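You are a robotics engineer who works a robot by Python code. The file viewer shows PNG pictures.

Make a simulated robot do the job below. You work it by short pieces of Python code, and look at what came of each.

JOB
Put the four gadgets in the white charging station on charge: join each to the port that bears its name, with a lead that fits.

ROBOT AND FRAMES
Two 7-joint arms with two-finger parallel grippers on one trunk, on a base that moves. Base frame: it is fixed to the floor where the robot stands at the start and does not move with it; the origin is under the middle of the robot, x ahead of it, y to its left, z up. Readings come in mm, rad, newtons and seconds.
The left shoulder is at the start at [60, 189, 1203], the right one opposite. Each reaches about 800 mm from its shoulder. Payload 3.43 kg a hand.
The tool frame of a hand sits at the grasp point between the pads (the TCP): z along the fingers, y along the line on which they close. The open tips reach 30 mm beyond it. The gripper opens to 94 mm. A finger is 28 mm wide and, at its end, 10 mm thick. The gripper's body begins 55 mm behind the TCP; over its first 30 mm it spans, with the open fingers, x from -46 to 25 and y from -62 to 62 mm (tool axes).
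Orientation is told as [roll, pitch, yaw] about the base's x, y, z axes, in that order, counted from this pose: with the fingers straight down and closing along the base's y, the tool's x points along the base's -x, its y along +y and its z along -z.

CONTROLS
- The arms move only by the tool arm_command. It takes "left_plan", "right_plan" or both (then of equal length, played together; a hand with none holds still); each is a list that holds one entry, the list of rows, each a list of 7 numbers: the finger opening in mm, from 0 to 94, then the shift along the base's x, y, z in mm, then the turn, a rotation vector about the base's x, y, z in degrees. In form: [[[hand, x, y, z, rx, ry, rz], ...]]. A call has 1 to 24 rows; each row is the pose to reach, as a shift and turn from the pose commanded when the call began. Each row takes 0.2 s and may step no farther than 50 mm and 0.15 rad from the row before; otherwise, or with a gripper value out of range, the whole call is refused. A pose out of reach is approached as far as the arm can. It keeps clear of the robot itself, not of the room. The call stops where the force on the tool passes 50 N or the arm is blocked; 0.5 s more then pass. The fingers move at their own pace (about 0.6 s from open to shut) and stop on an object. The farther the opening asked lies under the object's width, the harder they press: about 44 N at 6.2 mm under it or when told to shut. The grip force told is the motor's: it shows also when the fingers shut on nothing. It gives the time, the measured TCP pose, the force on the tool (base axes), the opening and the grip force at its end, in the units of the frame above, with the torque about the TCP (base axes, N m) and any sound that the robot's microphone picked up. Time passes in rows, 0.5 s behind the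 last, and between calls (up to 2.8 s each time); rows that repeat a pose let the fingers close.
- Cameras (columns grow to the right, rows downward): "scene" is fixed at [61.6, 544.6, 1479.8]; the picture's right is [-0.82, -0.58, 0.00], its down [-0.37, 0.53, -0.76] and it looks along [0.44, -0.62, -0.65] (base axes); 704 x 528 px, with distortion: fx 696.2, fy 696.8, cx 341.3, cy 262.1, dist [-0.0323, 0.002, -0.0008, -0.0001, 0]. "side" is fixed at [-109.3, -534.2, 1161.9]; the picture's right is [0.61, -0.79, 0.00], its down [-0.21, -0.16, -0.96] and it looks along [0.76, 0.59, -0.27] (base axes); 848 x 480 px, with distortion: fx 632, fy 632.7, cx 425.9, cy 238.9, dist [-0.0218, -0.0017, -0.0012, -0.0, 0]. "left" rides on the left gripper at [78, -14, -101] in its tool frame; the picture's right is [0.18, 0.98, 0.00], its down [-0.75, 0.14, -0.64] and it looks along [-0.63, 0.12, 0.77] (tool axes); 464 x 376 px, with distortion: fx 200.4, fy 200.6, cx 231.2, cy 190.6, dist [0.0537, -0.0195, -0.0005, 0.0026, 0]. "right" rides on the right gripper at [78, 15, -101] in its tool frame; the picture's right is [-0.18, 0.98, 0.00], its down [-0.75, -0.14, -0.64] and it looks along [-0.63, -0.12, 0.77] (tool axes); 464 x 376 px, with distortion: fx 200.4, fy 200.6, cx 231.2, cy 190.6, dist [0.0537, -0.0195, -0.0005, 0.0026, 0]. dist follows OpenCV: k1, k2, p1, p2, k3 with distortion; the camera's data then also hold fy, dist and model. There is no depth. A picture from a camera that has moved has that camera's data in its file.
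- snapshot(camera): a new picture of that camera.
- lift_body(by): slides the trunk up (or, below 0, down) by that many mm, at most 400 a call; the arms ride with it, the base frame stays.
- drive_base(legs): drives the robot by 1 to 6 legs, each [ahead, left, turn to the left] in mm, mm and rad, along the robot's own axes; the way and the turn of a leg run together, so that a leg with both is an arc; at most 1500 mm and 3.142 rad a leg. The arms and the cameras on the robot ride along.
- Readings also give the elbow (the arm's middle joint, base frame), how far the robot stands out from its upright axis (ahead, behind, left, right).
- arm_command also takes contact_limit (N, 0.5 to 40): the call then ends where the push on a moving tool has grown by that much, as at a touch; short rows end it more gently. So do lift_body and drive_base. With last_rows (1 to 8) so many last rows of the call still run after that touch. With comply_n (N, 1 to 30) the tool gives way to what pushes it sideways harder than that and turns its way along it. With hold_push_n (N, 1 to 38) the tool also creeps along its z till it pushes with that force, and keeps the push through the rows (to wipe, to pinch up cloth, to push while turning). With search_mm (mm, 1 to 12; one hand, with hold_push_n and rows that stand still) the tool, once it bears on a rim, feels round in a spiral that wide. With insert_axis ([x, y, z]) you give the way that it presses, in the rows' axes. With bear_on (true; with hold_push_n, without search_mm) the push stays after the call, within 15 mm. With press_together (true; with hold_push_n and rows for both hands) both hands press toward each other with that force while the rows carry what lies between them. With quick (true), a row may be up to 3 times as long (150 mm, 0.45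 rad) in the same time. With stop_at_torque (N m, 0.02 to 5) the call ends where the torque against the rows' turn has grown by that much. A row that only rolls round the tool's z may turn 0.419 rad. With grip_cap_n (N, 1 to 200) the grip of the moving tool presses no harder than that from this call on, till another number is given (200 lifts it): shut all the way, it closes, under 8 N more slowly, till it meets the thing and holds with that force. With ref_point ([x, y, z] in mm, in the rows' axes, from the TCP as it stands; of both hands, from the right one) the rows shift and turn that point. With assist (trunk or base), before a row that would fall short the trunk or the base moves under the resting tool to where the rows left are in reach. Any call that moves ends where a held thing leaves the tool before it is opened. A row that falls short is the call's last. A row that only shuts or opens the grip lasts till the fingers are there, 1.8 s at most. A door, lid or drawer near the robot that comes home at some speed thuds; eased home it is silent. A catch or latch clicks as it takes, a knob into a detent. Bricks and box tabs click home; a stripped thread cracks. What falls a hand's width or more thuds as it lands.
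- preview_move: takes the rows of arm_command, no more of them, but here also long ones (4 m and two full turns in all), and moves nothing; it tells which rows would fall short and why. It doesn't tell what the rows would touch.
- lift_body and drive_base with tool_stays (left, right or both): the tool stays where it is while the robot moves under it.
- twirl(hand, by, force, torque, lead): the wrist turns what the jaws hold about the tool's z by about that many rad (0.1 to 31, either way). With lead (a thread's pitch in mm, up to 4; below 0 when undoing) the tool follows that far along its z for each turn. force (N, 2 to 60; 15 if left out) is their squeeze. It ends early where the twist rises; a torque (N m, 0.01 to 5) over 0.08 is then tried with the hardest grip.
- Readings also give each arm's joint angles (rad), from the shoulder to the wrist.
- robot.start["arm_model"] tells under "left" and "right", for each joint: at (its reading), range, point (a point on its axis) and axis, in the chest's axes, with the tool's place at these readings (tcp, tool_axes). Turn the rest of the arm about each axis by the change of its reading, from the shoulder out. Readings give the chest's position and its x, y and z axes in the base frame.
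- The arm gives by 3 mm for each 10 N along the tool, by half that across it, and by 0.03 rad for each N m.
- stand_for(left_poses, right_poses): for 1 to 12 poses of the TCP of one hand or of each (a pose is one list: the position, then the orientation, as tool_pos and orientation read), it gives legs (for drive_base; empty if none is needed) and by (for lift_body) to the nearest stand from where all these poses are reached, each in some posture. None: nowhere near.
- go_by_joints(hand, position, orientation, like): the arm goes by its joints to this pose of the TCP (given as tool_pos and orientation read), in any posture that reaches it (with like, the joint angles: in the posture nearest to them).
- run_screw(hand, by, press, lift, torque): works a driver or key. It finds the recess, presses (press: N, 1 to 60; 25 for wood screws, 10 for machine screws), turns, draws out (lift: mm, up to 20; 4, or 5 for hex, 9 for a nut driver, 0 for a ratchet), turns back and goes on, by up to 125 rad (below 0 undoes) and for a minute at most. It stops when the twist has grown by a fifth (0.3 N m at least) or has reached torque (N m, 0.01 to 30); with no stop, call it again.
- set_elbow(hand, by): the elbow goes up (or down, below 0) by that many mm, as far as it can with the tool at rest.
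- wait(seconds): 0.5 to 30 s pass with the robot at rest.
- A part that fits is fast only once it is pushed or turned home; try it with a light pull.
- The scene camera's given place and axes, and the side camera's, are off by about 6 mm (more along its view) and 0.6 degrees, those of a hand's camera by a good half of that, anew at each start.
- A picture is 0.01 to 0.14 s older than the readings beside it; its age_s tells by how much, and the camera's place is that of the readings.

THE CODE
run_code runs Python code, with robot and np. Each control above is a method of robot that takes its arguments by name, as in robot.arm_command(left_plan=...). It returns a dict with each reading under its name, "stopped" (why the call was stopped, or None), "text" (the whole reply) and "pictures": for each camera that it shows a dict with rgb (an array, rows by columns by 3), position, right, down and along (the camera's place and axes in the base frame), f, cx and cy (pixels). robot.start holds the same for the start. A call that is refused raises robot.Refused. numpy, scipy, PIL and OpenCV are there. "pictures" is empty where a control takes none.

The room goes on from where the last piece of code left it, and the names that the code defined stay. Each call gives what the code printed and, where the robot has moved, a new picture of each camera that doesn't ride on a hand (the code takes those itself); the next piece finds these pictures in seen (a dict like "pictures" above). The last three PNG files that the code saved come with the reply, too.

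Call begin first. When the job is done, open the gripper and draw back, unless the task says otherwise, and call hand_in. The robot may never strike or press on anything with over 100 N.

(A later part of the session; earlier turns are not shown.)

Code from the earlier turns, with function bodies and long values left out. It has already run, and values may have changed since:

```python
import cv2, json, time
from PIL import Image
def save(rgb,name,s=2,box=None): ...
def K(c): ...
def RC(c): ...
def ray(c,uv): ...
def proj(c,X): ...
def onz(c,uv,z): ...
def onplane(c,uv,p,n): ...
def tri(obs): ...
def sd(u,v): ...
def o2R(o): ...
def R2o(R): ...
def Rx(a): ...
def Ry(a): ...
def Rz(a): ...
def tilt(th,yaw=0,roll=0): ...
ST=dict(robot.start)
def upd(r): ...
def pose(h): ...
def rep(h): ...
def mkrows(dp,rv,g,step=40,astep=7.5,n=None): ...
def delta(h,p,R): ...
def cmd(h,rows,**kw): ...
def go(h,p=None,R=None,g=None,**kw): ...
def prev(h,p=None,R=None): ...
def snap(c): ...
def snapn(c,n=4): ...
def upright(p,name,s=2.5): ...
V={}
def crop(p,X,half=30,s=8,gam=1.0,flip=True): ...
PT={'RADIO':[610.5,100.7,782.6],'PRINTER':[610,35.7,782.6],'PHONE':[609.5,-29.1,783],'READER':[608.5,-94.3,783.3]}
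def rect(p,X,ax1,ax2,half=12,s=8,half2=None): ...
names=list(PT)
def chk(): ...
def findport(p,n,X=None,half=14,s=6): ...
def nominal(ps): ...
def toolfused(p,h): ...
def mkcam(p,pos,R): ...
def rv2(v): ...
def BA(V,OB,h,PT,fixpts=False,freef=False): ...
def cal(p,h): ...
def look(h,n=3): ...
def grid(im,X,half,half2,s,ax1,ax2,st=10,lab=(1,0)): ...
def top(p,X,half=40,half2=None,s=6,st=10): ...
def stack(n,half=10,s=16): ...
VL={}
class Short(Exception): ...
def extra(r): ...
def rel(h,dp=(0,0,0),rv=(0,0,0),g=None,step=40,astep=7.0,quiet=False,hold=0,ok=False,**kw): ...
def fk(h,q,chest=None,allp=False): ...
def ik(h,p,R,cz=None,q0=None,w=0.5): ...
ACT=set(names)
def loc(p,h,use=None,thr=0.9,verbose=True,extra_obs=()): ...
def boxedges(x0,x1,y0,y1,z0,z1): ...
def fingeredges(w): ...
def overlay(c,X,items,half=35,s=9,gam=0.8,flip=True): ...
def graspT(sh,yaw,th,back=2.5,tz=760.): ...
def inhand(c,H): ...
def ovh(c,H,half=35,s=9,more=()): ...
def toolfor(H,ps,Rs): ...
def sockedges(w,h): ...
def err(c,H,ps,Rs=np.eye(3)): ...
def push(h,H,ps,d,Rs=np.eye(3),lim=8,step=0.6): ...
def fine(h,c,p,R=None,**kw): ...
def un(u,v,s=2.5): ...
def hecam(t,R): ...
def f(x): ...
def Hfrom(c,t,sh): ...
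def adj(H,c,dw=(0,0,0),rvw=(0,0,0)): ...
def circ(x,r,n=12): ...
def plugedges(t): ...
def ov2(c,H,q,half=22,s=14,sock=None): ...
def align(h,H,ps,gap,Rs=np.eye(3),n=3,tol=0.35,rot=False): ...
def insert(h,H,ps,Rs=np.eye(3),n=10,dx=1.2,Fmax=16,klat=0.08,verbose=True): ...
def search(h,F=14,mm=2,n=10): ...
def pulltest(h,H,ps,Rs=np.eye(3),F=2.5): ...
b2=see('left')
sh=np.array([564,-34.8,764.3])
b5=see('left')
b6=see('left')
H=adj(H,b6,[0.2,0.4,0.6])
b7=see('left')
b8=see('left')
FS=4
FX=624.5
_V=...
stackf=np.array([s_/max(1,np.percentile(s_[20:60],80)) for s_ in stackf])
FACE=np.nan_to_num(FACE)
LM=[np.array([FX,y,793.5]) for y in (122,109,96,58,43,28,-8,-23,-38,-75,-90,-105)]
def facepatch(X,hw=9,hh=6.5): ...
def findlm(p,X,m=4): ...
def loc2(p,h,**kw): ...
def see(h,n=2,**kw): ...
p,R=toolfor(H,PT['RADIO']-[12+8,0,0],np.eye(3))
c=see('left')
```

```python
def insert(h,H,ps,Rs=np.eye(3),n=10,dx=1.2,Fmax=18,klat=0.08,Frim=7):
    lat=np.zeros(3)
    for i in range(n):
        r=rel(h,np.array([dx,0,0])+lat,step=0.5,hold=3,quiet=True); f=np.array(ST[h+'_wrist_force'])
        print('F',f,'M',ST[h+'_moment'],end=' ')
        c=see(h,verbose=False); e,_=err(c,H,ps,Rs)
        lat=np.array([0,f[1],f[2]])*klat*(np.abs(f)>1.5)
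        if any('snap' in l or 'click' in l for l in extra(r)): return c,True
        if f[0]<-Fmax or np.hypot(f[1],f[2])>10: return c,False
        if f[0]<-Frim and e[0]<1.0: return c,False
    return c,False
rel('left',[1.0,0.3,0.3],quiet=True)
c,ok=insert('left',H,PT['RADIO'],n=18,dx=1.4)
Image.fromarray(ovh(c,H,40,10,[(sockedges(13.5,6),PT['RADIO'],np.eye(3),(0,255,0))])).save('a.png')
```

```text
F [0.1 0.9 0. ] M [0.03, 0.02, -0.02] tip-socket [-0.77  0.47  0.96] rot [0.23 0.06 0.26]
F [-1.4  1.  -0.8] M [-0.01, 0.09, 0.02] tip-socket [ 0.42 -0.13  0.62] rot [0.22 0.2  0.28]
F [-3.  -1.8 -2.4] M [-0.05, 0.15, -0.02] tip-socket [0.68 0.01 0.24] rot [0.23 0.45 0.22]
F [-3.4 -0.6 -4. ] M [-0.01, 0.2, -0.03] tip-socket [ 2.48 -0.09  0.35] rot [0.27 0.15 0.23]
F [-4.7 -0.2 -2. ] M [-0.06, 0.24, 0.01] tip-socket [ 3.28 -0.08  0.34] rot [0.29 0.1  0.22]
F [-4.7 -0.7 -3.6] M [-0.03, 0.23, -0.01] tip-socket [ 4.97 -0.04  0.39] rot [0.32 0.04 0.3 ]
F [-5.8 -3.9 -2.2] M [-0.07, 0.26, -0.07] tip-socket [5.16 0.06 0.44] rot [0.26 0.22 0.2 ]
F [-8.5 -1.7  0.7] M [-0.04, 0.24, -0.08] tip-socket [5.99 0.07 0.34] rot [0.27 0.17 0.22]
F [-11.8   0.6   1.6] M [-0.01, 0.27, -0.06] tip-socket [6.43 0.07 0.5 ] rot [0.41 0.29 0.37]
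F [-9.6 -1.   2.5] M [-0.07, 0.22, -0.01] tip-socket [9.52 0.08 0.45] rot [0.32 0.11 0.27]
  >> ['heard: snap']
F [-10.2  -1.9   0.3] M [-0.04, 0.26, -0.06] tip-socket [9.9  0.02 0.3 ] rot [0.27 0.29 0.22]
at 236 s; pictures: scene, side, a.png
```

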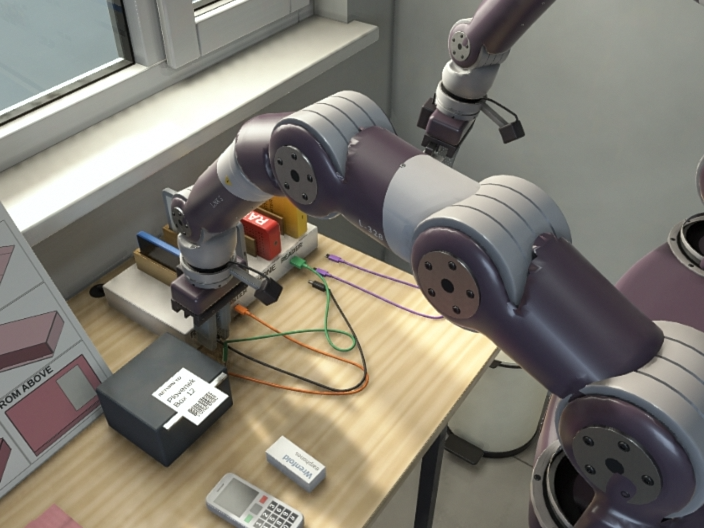

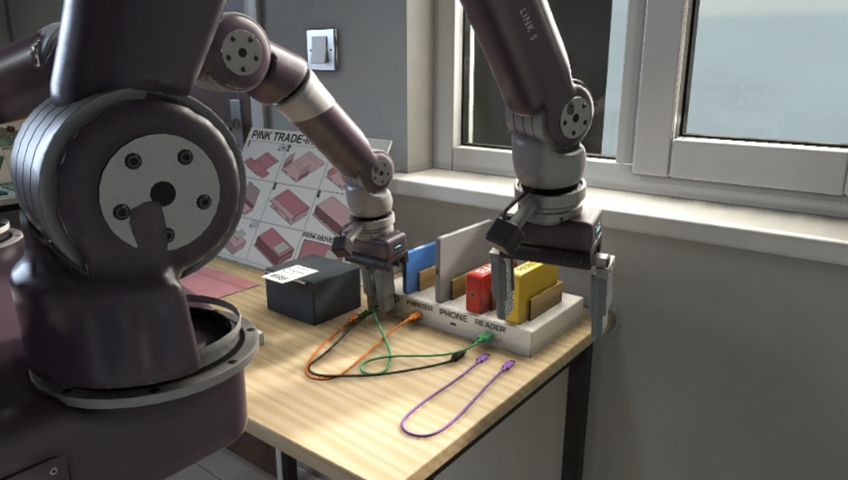

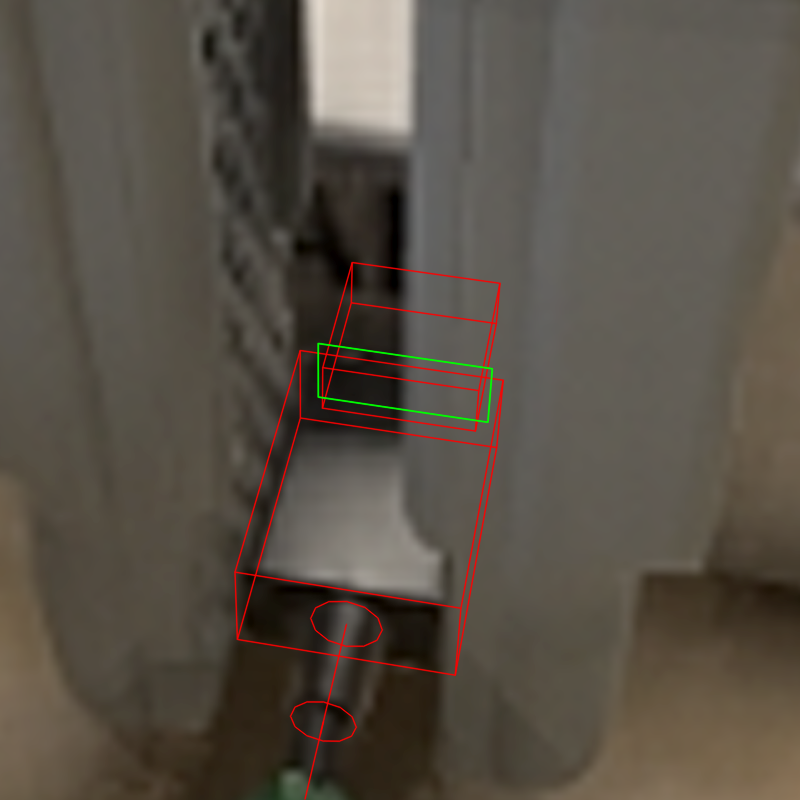

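```python
c,ok=insert('left',H,PT['RADIO'],n=3,dx=1.2,Fmax=16)
pulltest('left',H,PT['RADIO'])
rel('left',g=24,hold=2)
b9=see('left')
rel('left',[-3,0,30],step=6)
rel('left',[-50,-25,25],g=60,step=15)
ACT.discard('RADIO')
b10=see('left')
it=[(plugedges('A'),PT['RADIO'],np.eye(3),(255,0,0))]
Image.fromarray(np.hstack([overlay(c,PT['RADIO']-[10,0,0],it,26,9) for c in (b9,b10)]+[overlay(b7,PT['READER']-[10,0,0],[(plugedges('A'),PT['READER'],np.eye(3),(255,0,0))],26,9)])).save('a.png')
upright(b10,'b.png')
```

```text
F [-9.7 -1.3 -0.7] M [-0.05, 0.25, -0.06] tip-socket [10.8   0.09  0.52] rot [0.36 0.33 0.28]
F [-10.7  -2.3  -1.6] M [-0.09, 0.31, -0.06] tip-socket [10.93  0.12  0.53] rot [0.35 0.46 0.29]
F [-14.5  -1.4   1.7] M [-0.04, 0.34, -0.08] tip-socket [11.23  0.18  0.59] rot [0.42 0.51 0.31]
   F [-12.1, -1.7, 2.4]   F [-9.3, -0.9, 1.3]   F [-5.7, -3.5, 0.2]   F [-2.4, -2.2, -0.5]   F [0.8, 0.6, 0.0]   F [2.2, -0.3, 0.1]   F [5.4, -0.3, -1.3]
tip-socket [11.25  0.18  0.65] rot [ 0.36 -0.62  0.37]
left p [603.5 108.9 807.4] o [ 0.   -7.22  0.23] F [1.8, -0.4, -0.2] M [0.03, -0.06, -0.02] w 14.3 g 43.6 stop None t 247.0
left p [602.6 107.9 804.6] o [ 0.06 -7.22  0.23] F [0.2, 0.0, 0.5] M [-0.01, -0.01, 0.01] w 24.2 g 0.1 stop None t 248.0
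loc left tool [602.81 107.86 806.11] [ 0.34 -7.49  0.29] corr [-0.34 -0.3   0.61  0.25 -0.26  0.05] {'PHONE': 0.13, 't3': 0.01, 't4': 0.0, 't5': 0.04, 't6': 0.23}
left p [599.7 108.1 837.6] o [ 0.   -7.22  0.23] F [0.2, 0.5, 0.3] M [0.0, -0.01, 0.0] w 24.2 g 0.1 stop None t 249.6
left p [550.1  81.6 859.7] o [ 0.06 -7.22  0.23] F [0.9, -0.8, -0.4] M [0.01, 0.03, 0.0] w 60.0 g 0.0 stop None t 251.0
loc left tool [551.1   83.41 860.71] [ 0.19 -7.34  0.03] corr [ 0.56  0.79  1.08  0.06 -0.07 -0.2 ] {'phone': 0.07, 'PHONE': 0.13, 'radio': 0.07, 't0': 0.07, 't3': 0.03, 't6': 0.1, 't7': 0.08, 't8': 0.07, 't10': 0.1, 't11': 0.08}
at 251 s; pictures: scene, side, a.png, b.png
```

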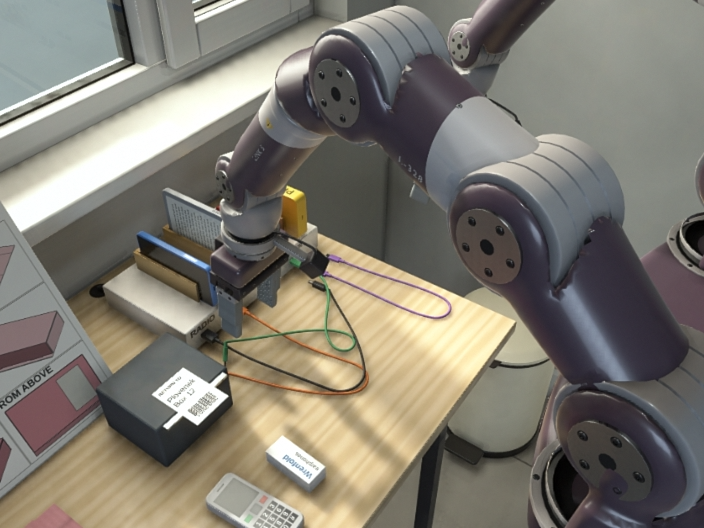

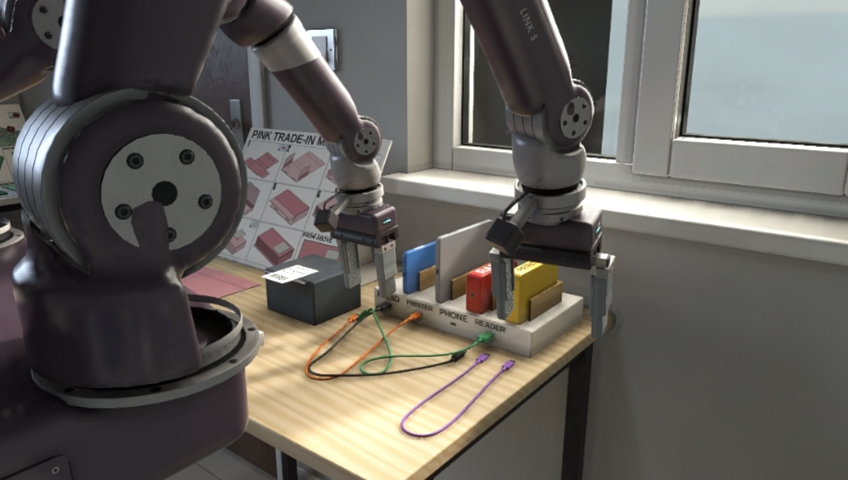

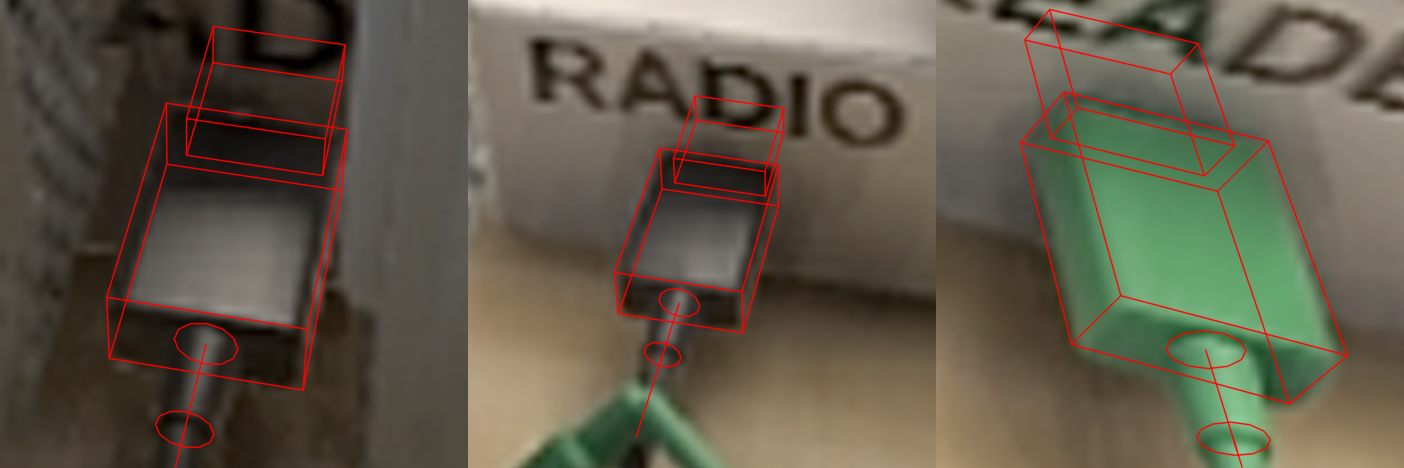

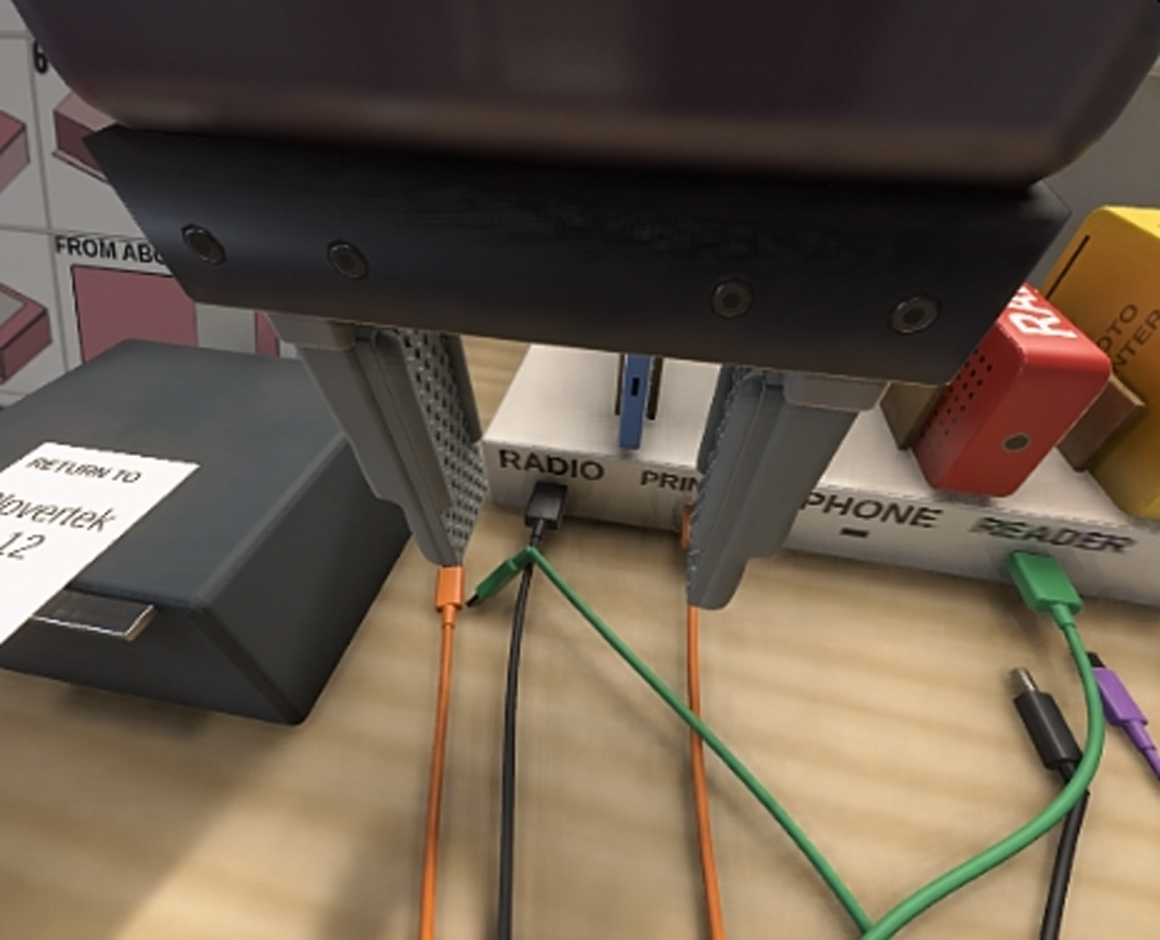

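```python
go('left',[585,42.8,835],tilt(7),g=26,step=15)
c=see('left')
fine('left',c,[600,42.6,812],tilt(7),step=6)
c=see('left')
fine('left',c,[600.5,42.5,804],tilt(7),step=4,g=17)
c0_=see('left')
rel('left',g=0,hold=3)
c=see('left')
H=Hfrom(c,'C',[622.5,42.8,779.76]); H=adj(H,c,[0,42.81-inhand(c,H)[0][1],0]); err(c,H,PT['PRINTER'])
c,ok=insert('left',H,PT['PRINTER'],n=9,dx=1.3,Fmax=19)
Image.fromarray(np.hstack([overlay(c_,PT['PRINTER']-[10,0,0],[(plugedges('C'),PT['PRINTER'],np.eye(3),(255,0,0))],22,12) for c_ in (c0_,c)])).save('a.png')
```

```text
left p [585.9  43.3 834.3] o [ 0.17 -6.93 -0.29] F [-0.1, -0.2, 0.8] M [0.02, -0.01, 0.01] w 26.3 g 0.0 stop None t 252.1
loc left tool [587.17  43.28 834.68] [ 0.13 -6.89 -0.36] corr [ 0.23  0.13  0.45 -0.01 -0.01 -0.1 ] {'PHONE': 0.21, 'radio': 0.05, 't0': 0.02, 't4': 0.04, 't6': 0.02, 't7': 0.05, 't8': 0.06, 't9': 0.03, 't10': 0.1, 't11': 0.08}
left p [598.8  44.4 813.3] o [ 0.17 -6.82  0.23] F [-0.5, -0.9, 0.0] M [-0.02, 0.02, 0.0] w 26.3 g 0.0 stop None t 253.5
loc left tool [599.71  44.55 814.17] [ 0.14 -6.79  0.19] corr [ 0.62  0.06  0.62 -0.   -0.02 -0.08] {'PHONE': 0.19, 'radio': 0.2, 't0': 0.05, 't6': 0.03, 't7': 0.03, 't8': 0.08, 't9': 0.12}
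left p [599.5  40.8 803.8] o [-0.11 -6.88 -0.23] F [-0.9, 1.3, 0.0] M [0.01, -0.03, 0.0] w 17.2 g 0.2 stop None t 254.6
loc left tool [599.75  40.93 804.06] [-0.19 -6.9  -0.16] corr [ 0.09  0.22  0.69 -0.01 -0.05  0.02] {'PHONE': 0.17, 'radio': 0.03, 't6': 0.06, 't7': 0.03, 't8': 0.06, 't9': 0.03}
left p [599.8  41.6 803.8] o [-0.17 -6.82 -0.06] F [-1.2, 2.4, -0.2] M [0.05, 0.04, 0.05] w 9.1 g 44.6 stop None t 255.7
loc left tool [599.49  41.73 803.68] [-0.04 -6.79 -0.15] corr [ 0.18 -0.21 -0.02  0.06  0.02 -0.09] {'PHONE': 0.16, 'radio': 0.03, 't6': 0.04, 't7': 0.02, 't8': 0.08, 't9': 0.02}
tip-socket [ 5.08 -0.02 -0.  ] rot [-0.04  0.   -0.16]
F [-2.7  2.5  1.2] M [0.05, 0.07, 0.06] tip-socket [ 5.11 -0.02 -0.03] rot [-0.05  0.05 -0.19]
F [-6.   1.6  1. ] M [0.02, 0.08, 0.02] tip-socket [ 5.17 -0.   -0.05] rot [-0.03 -0.18 -0.14]
F [-9.5  1.2  2.5] M [0.05, 0.17, 0.08] tip-socket [ 5.18  0.02 -0.04] rot [ 0.03  0.   -0.11]
F [-12.    1.2   3.1] M [0.03, 0.18, 0.02] tip-socket [ 5.2   0.05 -0.03] rot [ 0.01  0.12 -0.16]
F [-11.7   0.4   1.6] M [-0.02, 0.28, -0.01] tip-socket [ 6.15  0.19 -0.04] rot [-0.08  0.28 -0.28]
F [-14.1  -1.4   2.4] M [-0.07, 0.27, -0.05] tip-socket [6.68 0.31 0.  ] rot [-0.07  0.49 -0.31]
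F [-19.   -1.    3.6] M [-0.02, 0.39, 0.01] tip-socket [6.78 0.34 0.01] rot [-0.01  0.63 -0.27]
F [-20.   -0.2   2.9] M [-0.04, 0.4, 0.0] tip-socket [6.83 0.35 0.01] rot [ 0.03  0.88 -0.26]
at 266 s; pictures: scene, side, a.png
```

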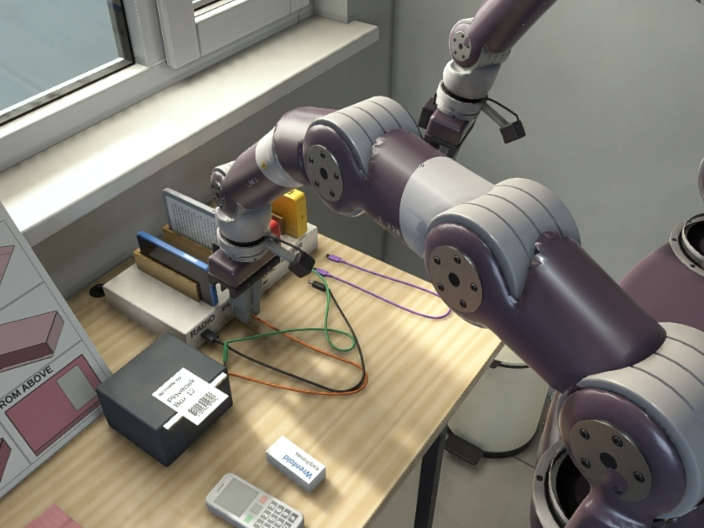

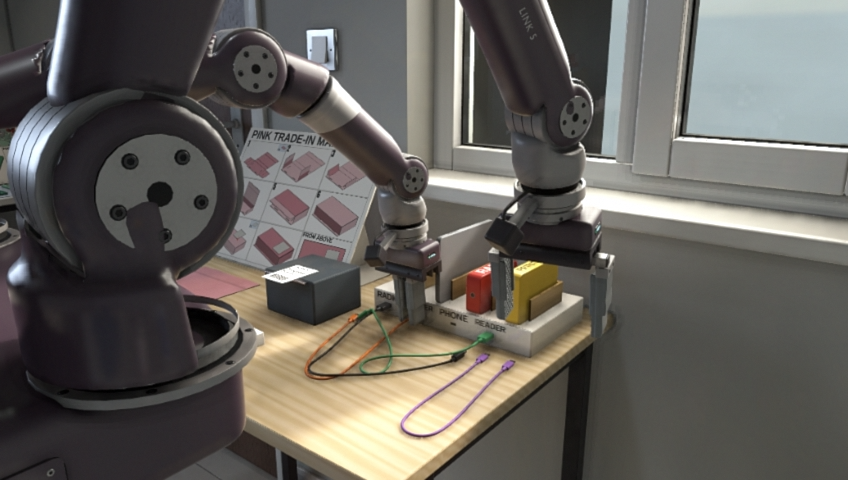

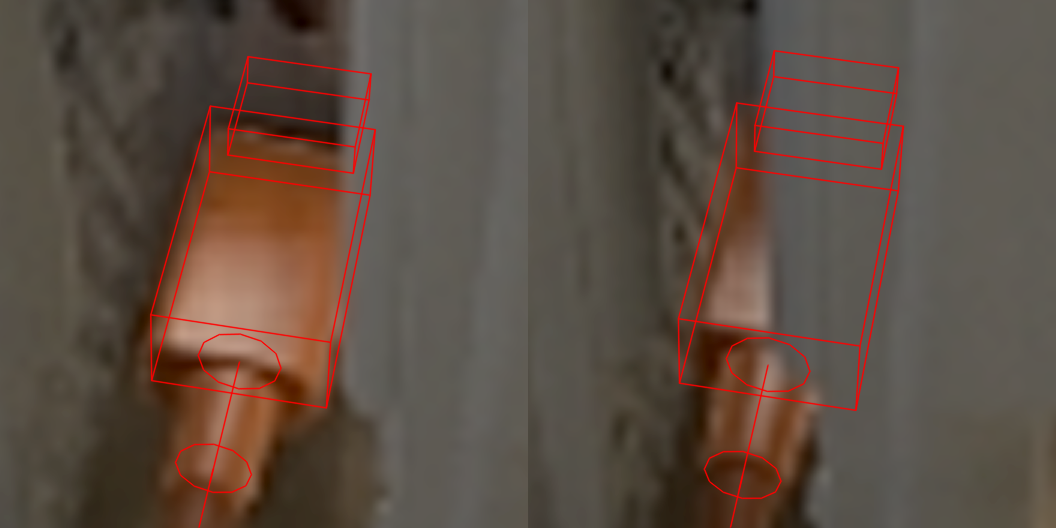

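```python
def unload(h):
    for i in range(12):
        f=np.array(ST[h+'_wrist_force'])
        if f[0]>-2.5: break
        rel(h,[-1.6 if f[0]<-6 else -0.8,0,0],hold=3,quiet=True)
    rep(h)
unload('left')
rel('left',g=22,hold=2)
o11=see('left')
rel('left',[-3,0,30],step=6)
go('left',[530,90,900],tilt(8),g=60)
go('left',[480,230,1000],tilt(15))
go('right',[540,-110,870],tilt(7),g=30)
go('right',[590,-89.5,835],tilt(7),step=15)
c=see('right')
fine('right',c,[602,-89.5,814],tilt(7),step=6)
c=see('right')
fine('right',c,[602,-89.5,805],tilt(7),step=4,g=22)
c0_=see('right')
Image.fromarray(np.hstack([overlay(o11,PT['PRINTER']-[10,0,0],[(plugedges('C'),PT['PRINTER'],np.eye(3),(255,0,0))],26,11),overlay(c0_,PT['READER']-[10,0,0],[(plugedges('A'),PT['READER'],np.eye(3),(255,0,0))],26,11)])).save('a.png')
upright(c0_,'b.png')
```

```text
left p [600.1  43.5 803.1] o [-0.29 -7.1  -0.23] F [-0.6, -0.3, -0.2] M [-0.05, 0.12, -0.06] w 9.1 g 43.6 stop None t 270.8
left p [601.3  43.8 806.2] o [-0.29 -7.1  -0.23] F [-0.8, 0.0, 0.1] M [-0.02, 0.05, 0.03] w 22.3 g 0.0 stop None t 271.9
loc left tool [602.17  42.77 805.29] [-0.13 -7.05 -0.25] corr [ 0.85 -0.8  -0.73  0.09 -0.01 -0.05] {'PHONE': 0.16, 'radio': 0.03, 't6': 0.04, 't7': 0.03, 't8': 0.05, 't9': 0.03}
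left p [598.7  42.9 835.6] o [-0.29 -7.1  -0.23] F [-0.2, 0.9, -0.9] M [0.0, 0.01, 0.02] w 22.3 g 0.0 stop None t 273.4
left p [531.6  88.9 896.4] o [ 0.   -8.19  0.06] F [-0.9, -0.4, -0.7] M [-0.02, -0.03, 0.01] w 60.3 g 0.0 stop None t 274.6
left p [ 475.6  224.8 1002.7] o [  0.11 -14.61   0.06] F [-0.4, -0.5, 0.8] M [0.02, -0.01, 0.0] w 60.3 g 0.2 stop None t 276.6
right p [ 537.7 -112.6  866.3] o [-0.06 -7.22 -0.23] F [-0.4, 0.0, -0.1] M [-0.02, 0.0, -0.02] w 30.3 g 0.0 stop None t 278.8
right p [593.  -85.4 837.6] o [-0.11 -6.88  0.29] F [0.3, 0.1, 1.0] M [0.0, -0.02, 0.02] w 30.3 g 0.1 stop None t 280.3
loc right tool [592.59 -85.12 836.86] [-0.02 -6.84  0.39] corr [-0.21  1.19 -1.02  0.11  0.1   0.08] {'PHONE': 0.17, 'reader': 0.03, 't3': 0.03, 't4': 0.03, 't5': 0.05, 't6': 0.01, 't7': 0.04, 't8': 0.06, 't10': 0.02}
right p [600.5 -91.1 814.5] o [-0.11 -6.88 -0.23] F [0.2, 0.3, -0.8] M [0.03, 0.0, 0.01] w 30.3 g 0.1 stop None t 282.3
loc right tool [600.8  -89.91 814.93] [ 0.02 -6.79 -0.07] corr [ 0.51  1.41 -0.84  0.1   0.09  0.11] {'PHONE': 0.15, 'reader': 0.04, 't4': 0.02, 't5': 0.04, 't6': 0.03, 't7': 0.05, 't8': 0.07, 't10': 0.05}
right p [600.6 -90.  805.2] o [ 0.06 -7.05 -0.23] F [0.5, 0.8, -0.3] M [0.03, 0.0, -0.01] w 22.2 g 0.0 stop None t 283.2
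loc right tool [601.08 -89.18 805.6 ] [ 0.11 -7.22 -0.17] corr [-0.42  1.5   0.34  0.03 -0.14  0.01] {'PHONE': 0.13, 't5': 0.03, 't6': 0.01, 't7': 0.05, 't8': 0.05}
at 283 s; pictures: scene, side, a.png, b.png
```

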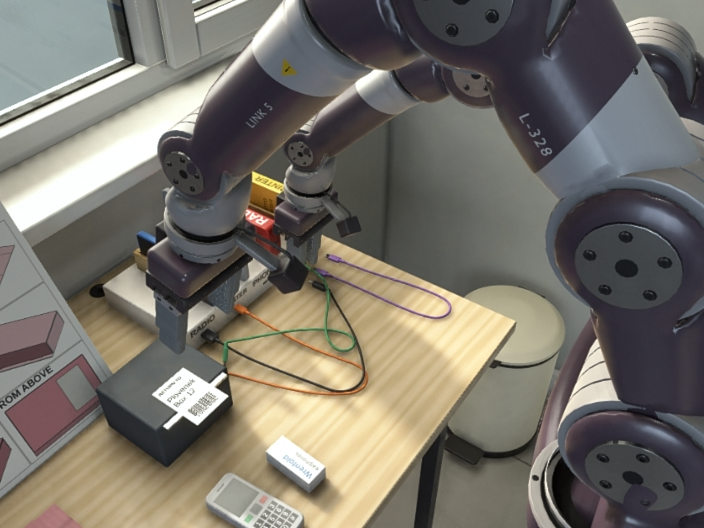

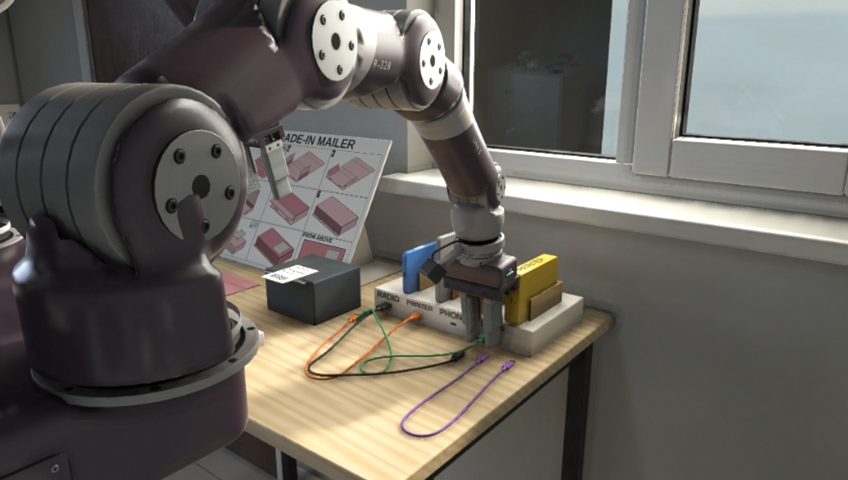

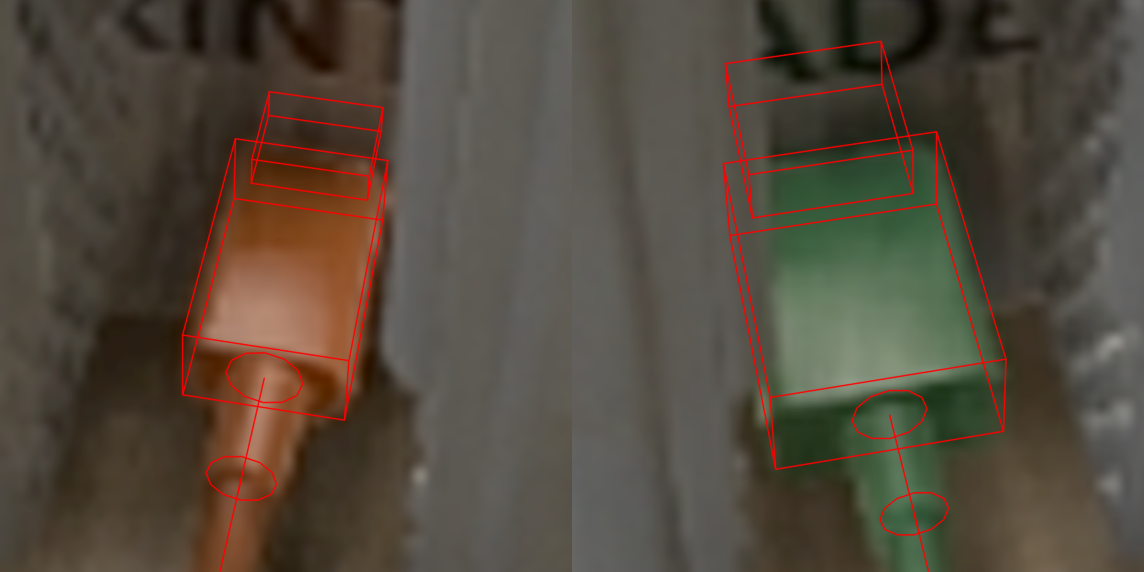

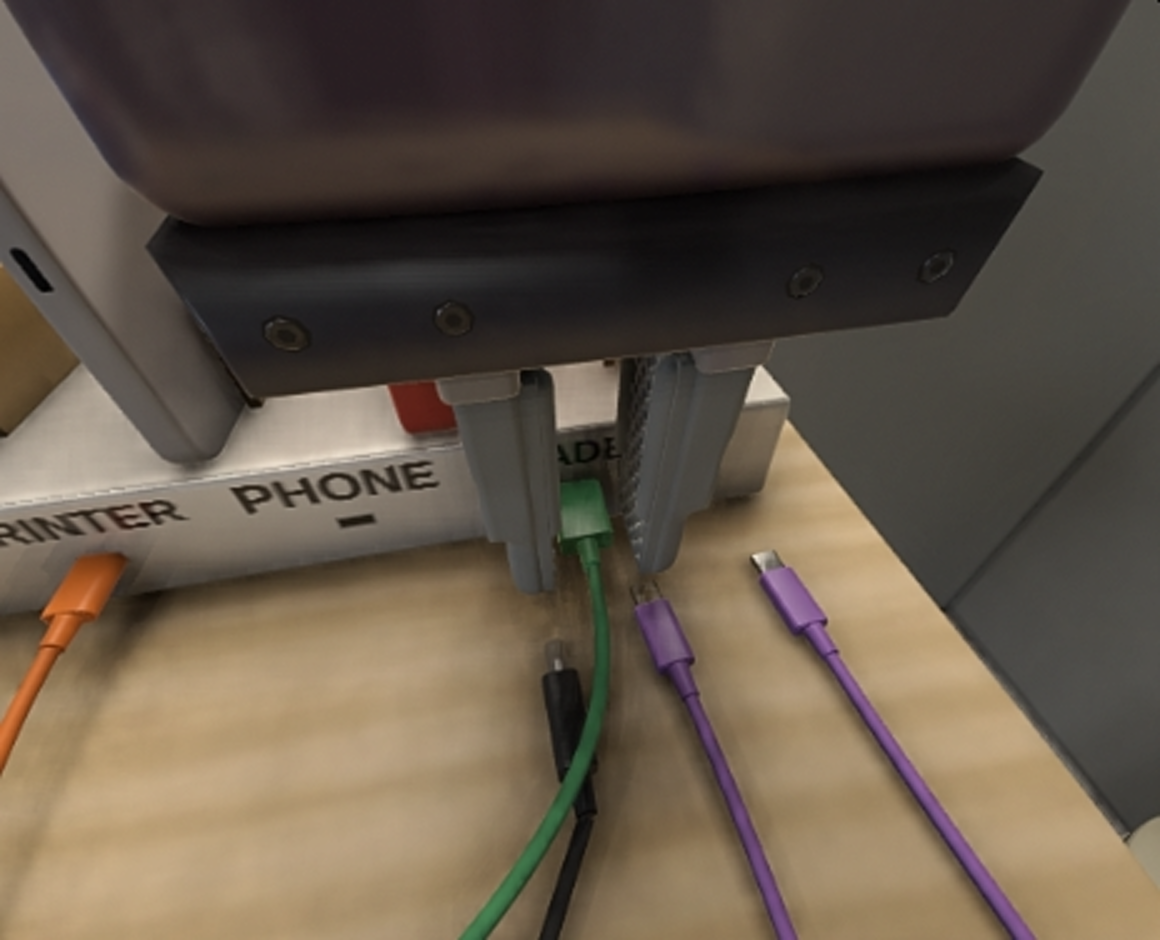

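```python
rel('right',[0,0.5,0],g=0,hold=3)
c=see('right')
H=Hfrom(c,'A',[623.7,-89.5,779.7]); H=adj(H,c,[0,-89.52-inhand(c,H)[0][1],0]); err(c,H,PT['READER'])
c,ok=insert('right',H,PT['READER'],n=9,dx=1.4,Fmax=18.5)
unload('right')
rel('right',g=25,hold=2)
c1_=see('right')
rel('right',[-3,0,30],step=6)
go('right',[565,-130,845],tilt(7,0),g=50,step=15)
u1=see('right')
Image.fromarray(np.hstack([overlay(c_,PT['READER']-[10,0,0],[(plugedges('A'),PT['READER'],np.eye(3),(255,0,0))],26,11) for c_ in (c0_,c1_)])).save('a.png')
upright(u1,'b.png')
Image.fromarray(top(u1,[575,-110,766],70,45,7)).save('c.png')
```

```text
right p [600.6 -89.6 805.2] o [ 0.06 -6.99 -0.11] F [-0.7, 1.9, 0.2] M [0.04, -0.01, 0.0] w 14.4 g 44.2 stop None t 284.4
loc right tool [601.1  -88.79 805.86] [ 0.11 -6.8  -0.13] corr [ 0.39  1.32 -0.    0.01  0.16  0.01] {'PHONE': 0.2, 'reader': 0.04, 't5': 0.04, 't6': 0.05, 't7': 0.06, 't8': 0.08}
tip-socket [11.14 -0.03 -0.  ] rot [ 0.11 -0.   -0.12]
F [-2.   3.6  0.1] M [0.08, 0.05, 0.11] tip-socket [11.17 -0.   -0.03] rot [ 0.18  0.04 -0.04]
F [-7.5  1.6  4.1] M [0.05, 0.12, 0.08] tip-socket [11.08 -0.04  0.01] rot [ 0.12  0.25 -0.12]
F [-12.5   1.9   4.4] M [0.03, 0.16, 0.03] tip-socket [12.4   0.08 -0.07] rot [ 0.08  0.11 -0.09]
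F [-14.7  -0.2   3. ] M [0.04, 0.27, 0.01] tip-socket [12.49  0.11 -0.13] rot [ 0.02  0.46 -0.11]
F [-15.4   1.9   2.9] M [0.07, 0.31, 0.07] tip-socket [12.61  0.17 -0.24] rot [ 0.12  0.54 -0.01]
F [-17.4   2.4   4.6] M [0.04, 0.34, 0.09] tip-socket [12.53  0.13 -0.15] rot [ 0.1   0.66 -0.03]
F [-19.3   1.6   4.9] M [0.1, 0.38, 0.05] tip-socket [12.63  0.16 -0.22] rot [ 0.02  0.83 -0.06]
right p [601.9 -91.  805.3] o [ 0.06 -7.05 -0.06] F [-0.4, 1.4, 0.3] M [0.02, 0.04, 0.06] w 14.4 g 43.8 stop None t 298.9
right p [602.  -91.3 805.3] o [ 0.06 -7.05 -0.06] F [1.1, -0.8, 0.4] M [-0.03, -0.01, -0.02] w 25.0 g 0.0 stop None t 299.9
loc right tool [602.61 -88.87 805.54] [ 0.11 -7.12 -0.06] corr [-0.04  2.45  0.34  0.06 -0.13  0.02] {'PHONE': 0.09, 't5': 0.03, 't6': 0.04, 't7': 0.02, 't8': 0.08}
right p [598.8 -89.9 837. ] o [ 0.06 -7.05 -0.06] F [-0.4, -0.1, 0.3] M [-0.03, -0.02, -0.02] w 25.0 g 0.0 stop None t 301.4
right p [ 565.2 -128.7  845.8] o [ 0.17 -7.05 -0.06] F [0.9, -0.5, -0.3] M [-0.02, -0.03, -0.03] w 50.5 g 0.0 stop None t 302.6
loc right tool [ 566.06 -128.7   845.42] [ 0.3  -6.9  -0.07] corr [ 0.78  0.6  -0.29  0.17  0.07  0.03] {'PHONE': 0.14, 'reader': 0.05, 'radio': 0.37, 't4': 0.07, 't5': 0.04, 't6': 0.11, 't7': 0.12, 't8': 0.12}
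at 303 s; pictures: scene, side, a.png, b.png, c.png
```

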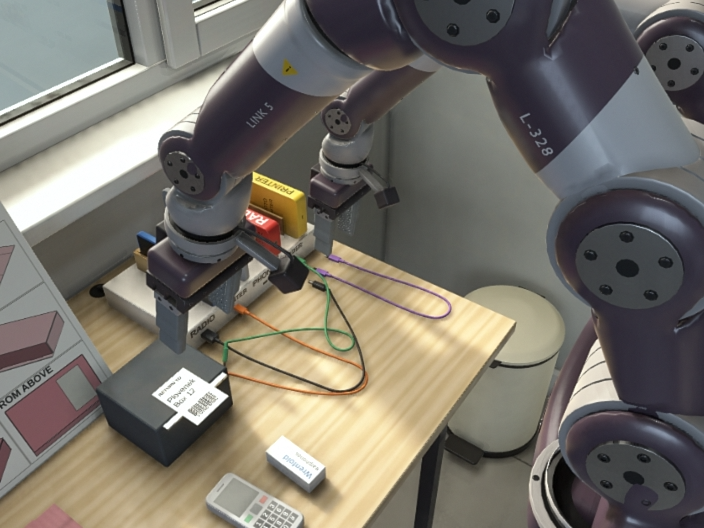

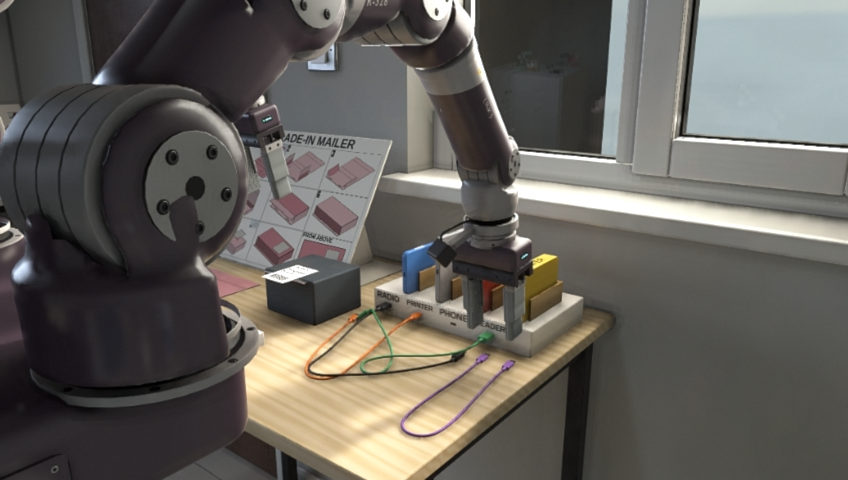

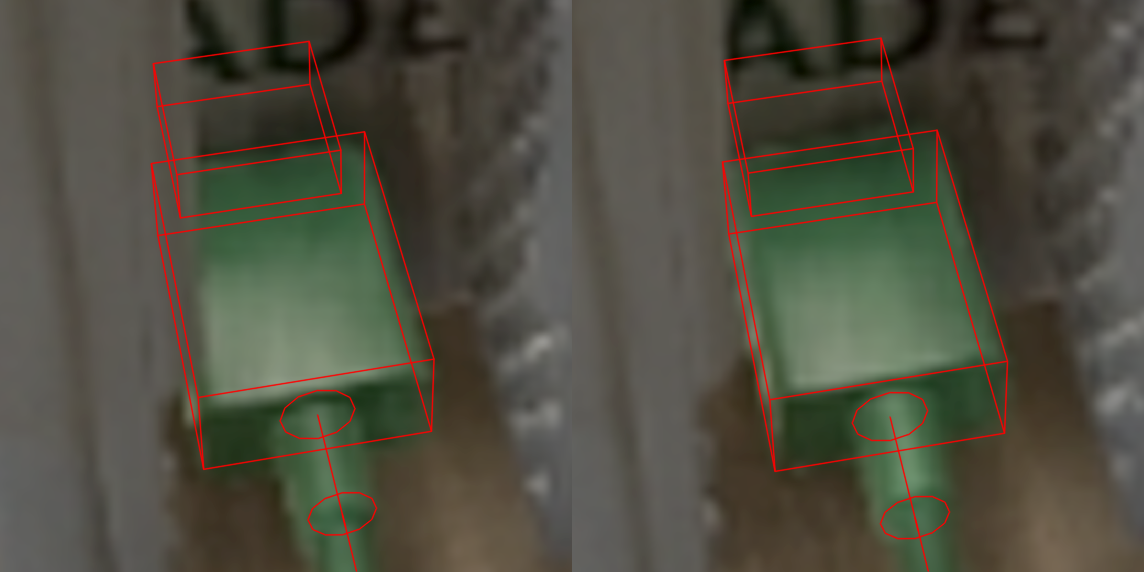

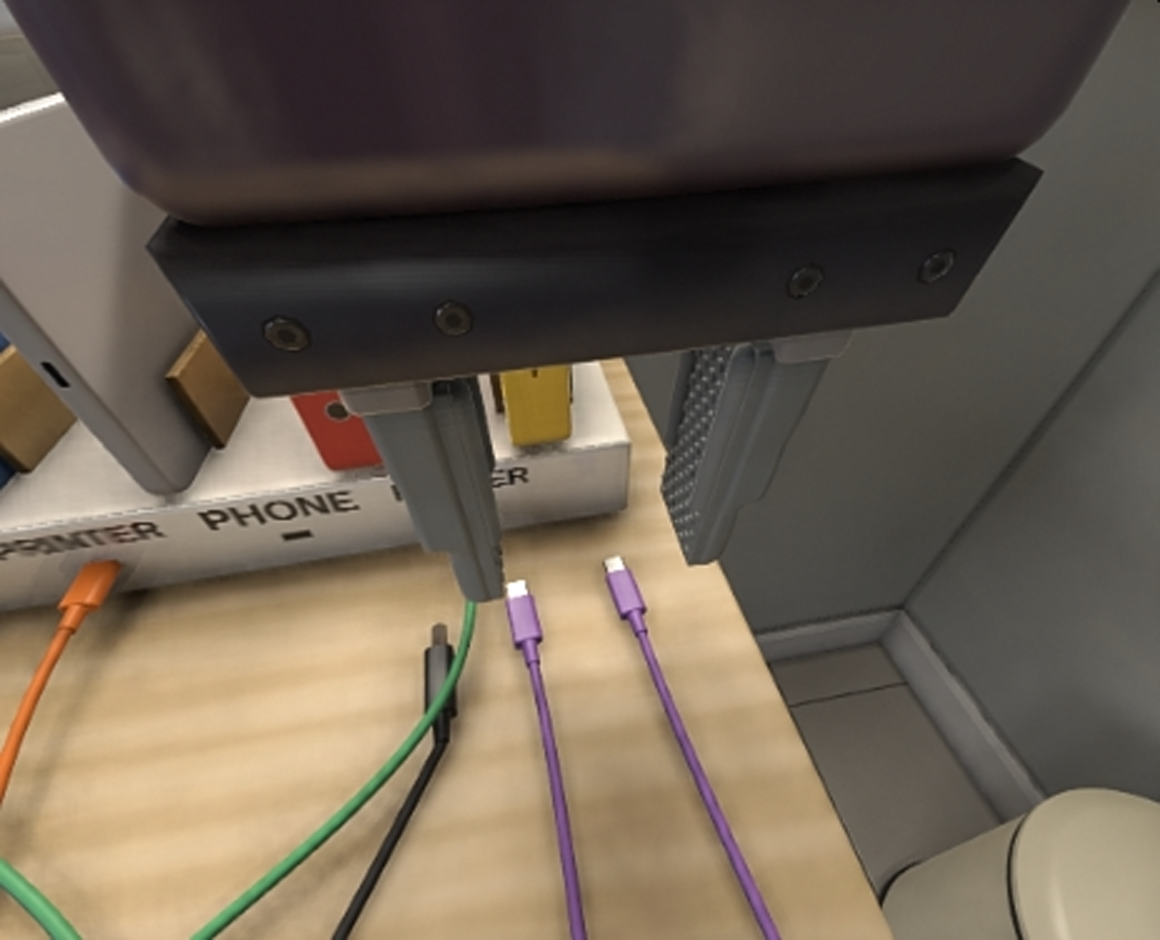

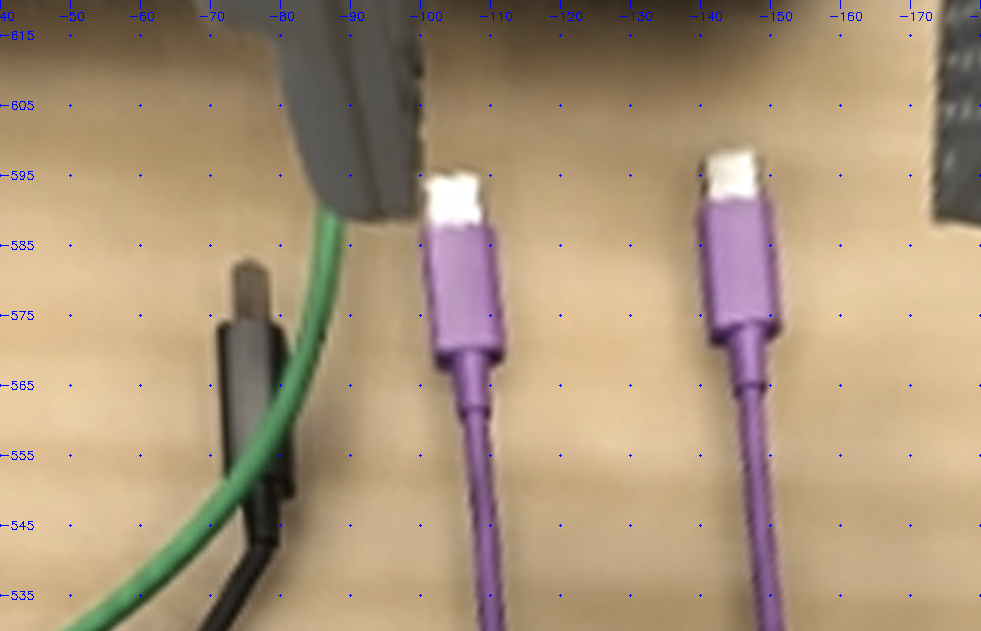

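```python
sh=np.array([591.6,-145.2,763.8]); yaw=3.5; ax=Rz(yaw)@[1,0,0]
p,R=graspT(sh,yaw,6,back=2.0); print(p)
fine('right',u1,p+[0,0,18],R,g=21,step=10)
u2=see('right')
fine('right',u2,p+[0,0,5],R,step=6)
u3=see('right')
d=p-u3['tool'][0]; d[2]=-1.5
rel('right',d,quiet=True)
r=rel('right',[0,0,-7],step=0.7,contact_limit=3,ok=True)
u4=see('right')
Image.fromarray(overlay(u4,sh,[(plugedges('C'),sh,Rz(yaw),(255,0,0)),(fingeredges(ST['right_gripper_width']),*u4['tool'],(0,0,255))],45,10)).save('b.png')
```

```text
[ 572.58 -146.36  791.3 ]
right p [ 572.4 -146.1  808.3] o [-0.34 -6.13  3.27] F [-0.5, 0.0, -0.2] M [-0.01, -0.01, -0.01] w 21.2 g 0.1 stop None t 304.1
loc right tool [ 572.38 -145.9   808.38] [-0.44 -6.35  3.08] corr [ 0.27  0.91  0.42 -0.09 -0.2  -0.17] {'PHONE': 0.21, 't6': 0.09, 't7': 0.07, 't8': 0.11, 't9': 0.03, 't10': 0.03}
right p [ 573.4 -146.8  795.7] o [ 0.   -5.79  3.67] F [1.2, 0.6, -0.2] M [-0.03, 0.0, -0.02] w 21.2 g 0.1 stop None t 305.0
loc right tool [ 572.75 -146.67  796.37] [-0.16 -5.86  3.68] corr [-0.44  1.42  0.29 -0.16 -0.13 -0.02] {'PHONE': 0.17, 't6': 0.02, 't7': 0.05, 't8': 0.08}
right p [ 571.6 -147.7  791.2] o [ 0.   -5.79  3.67] F [0.7, 0.8, 0.1] M [-0.03, 0.03, 0.0] w 21.2 g 0.0 stop stopped in row 8 (right hand): the force on the tool changed by as much as was asked; the commanded pose now lies on the row's line, as far along as the tool got t 307.6
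  >> ["stopped in row 8 (right hand): the force on the tool changed by as much as was asked; the commanded pose now lies on the row's line, as far along as the tool got"]
loc right tool [ 571.77 -146.55  791.81] [-0.14 -5.91  3.62] corr [-0.34  1.26  0.46 -0.15 -0.15 -0.03] {'PHONE': 0.19, 't6': 0.04, 't7': 0.04, 't8': 0.08}
at 308 s; pictures: scene, side, b.png
```

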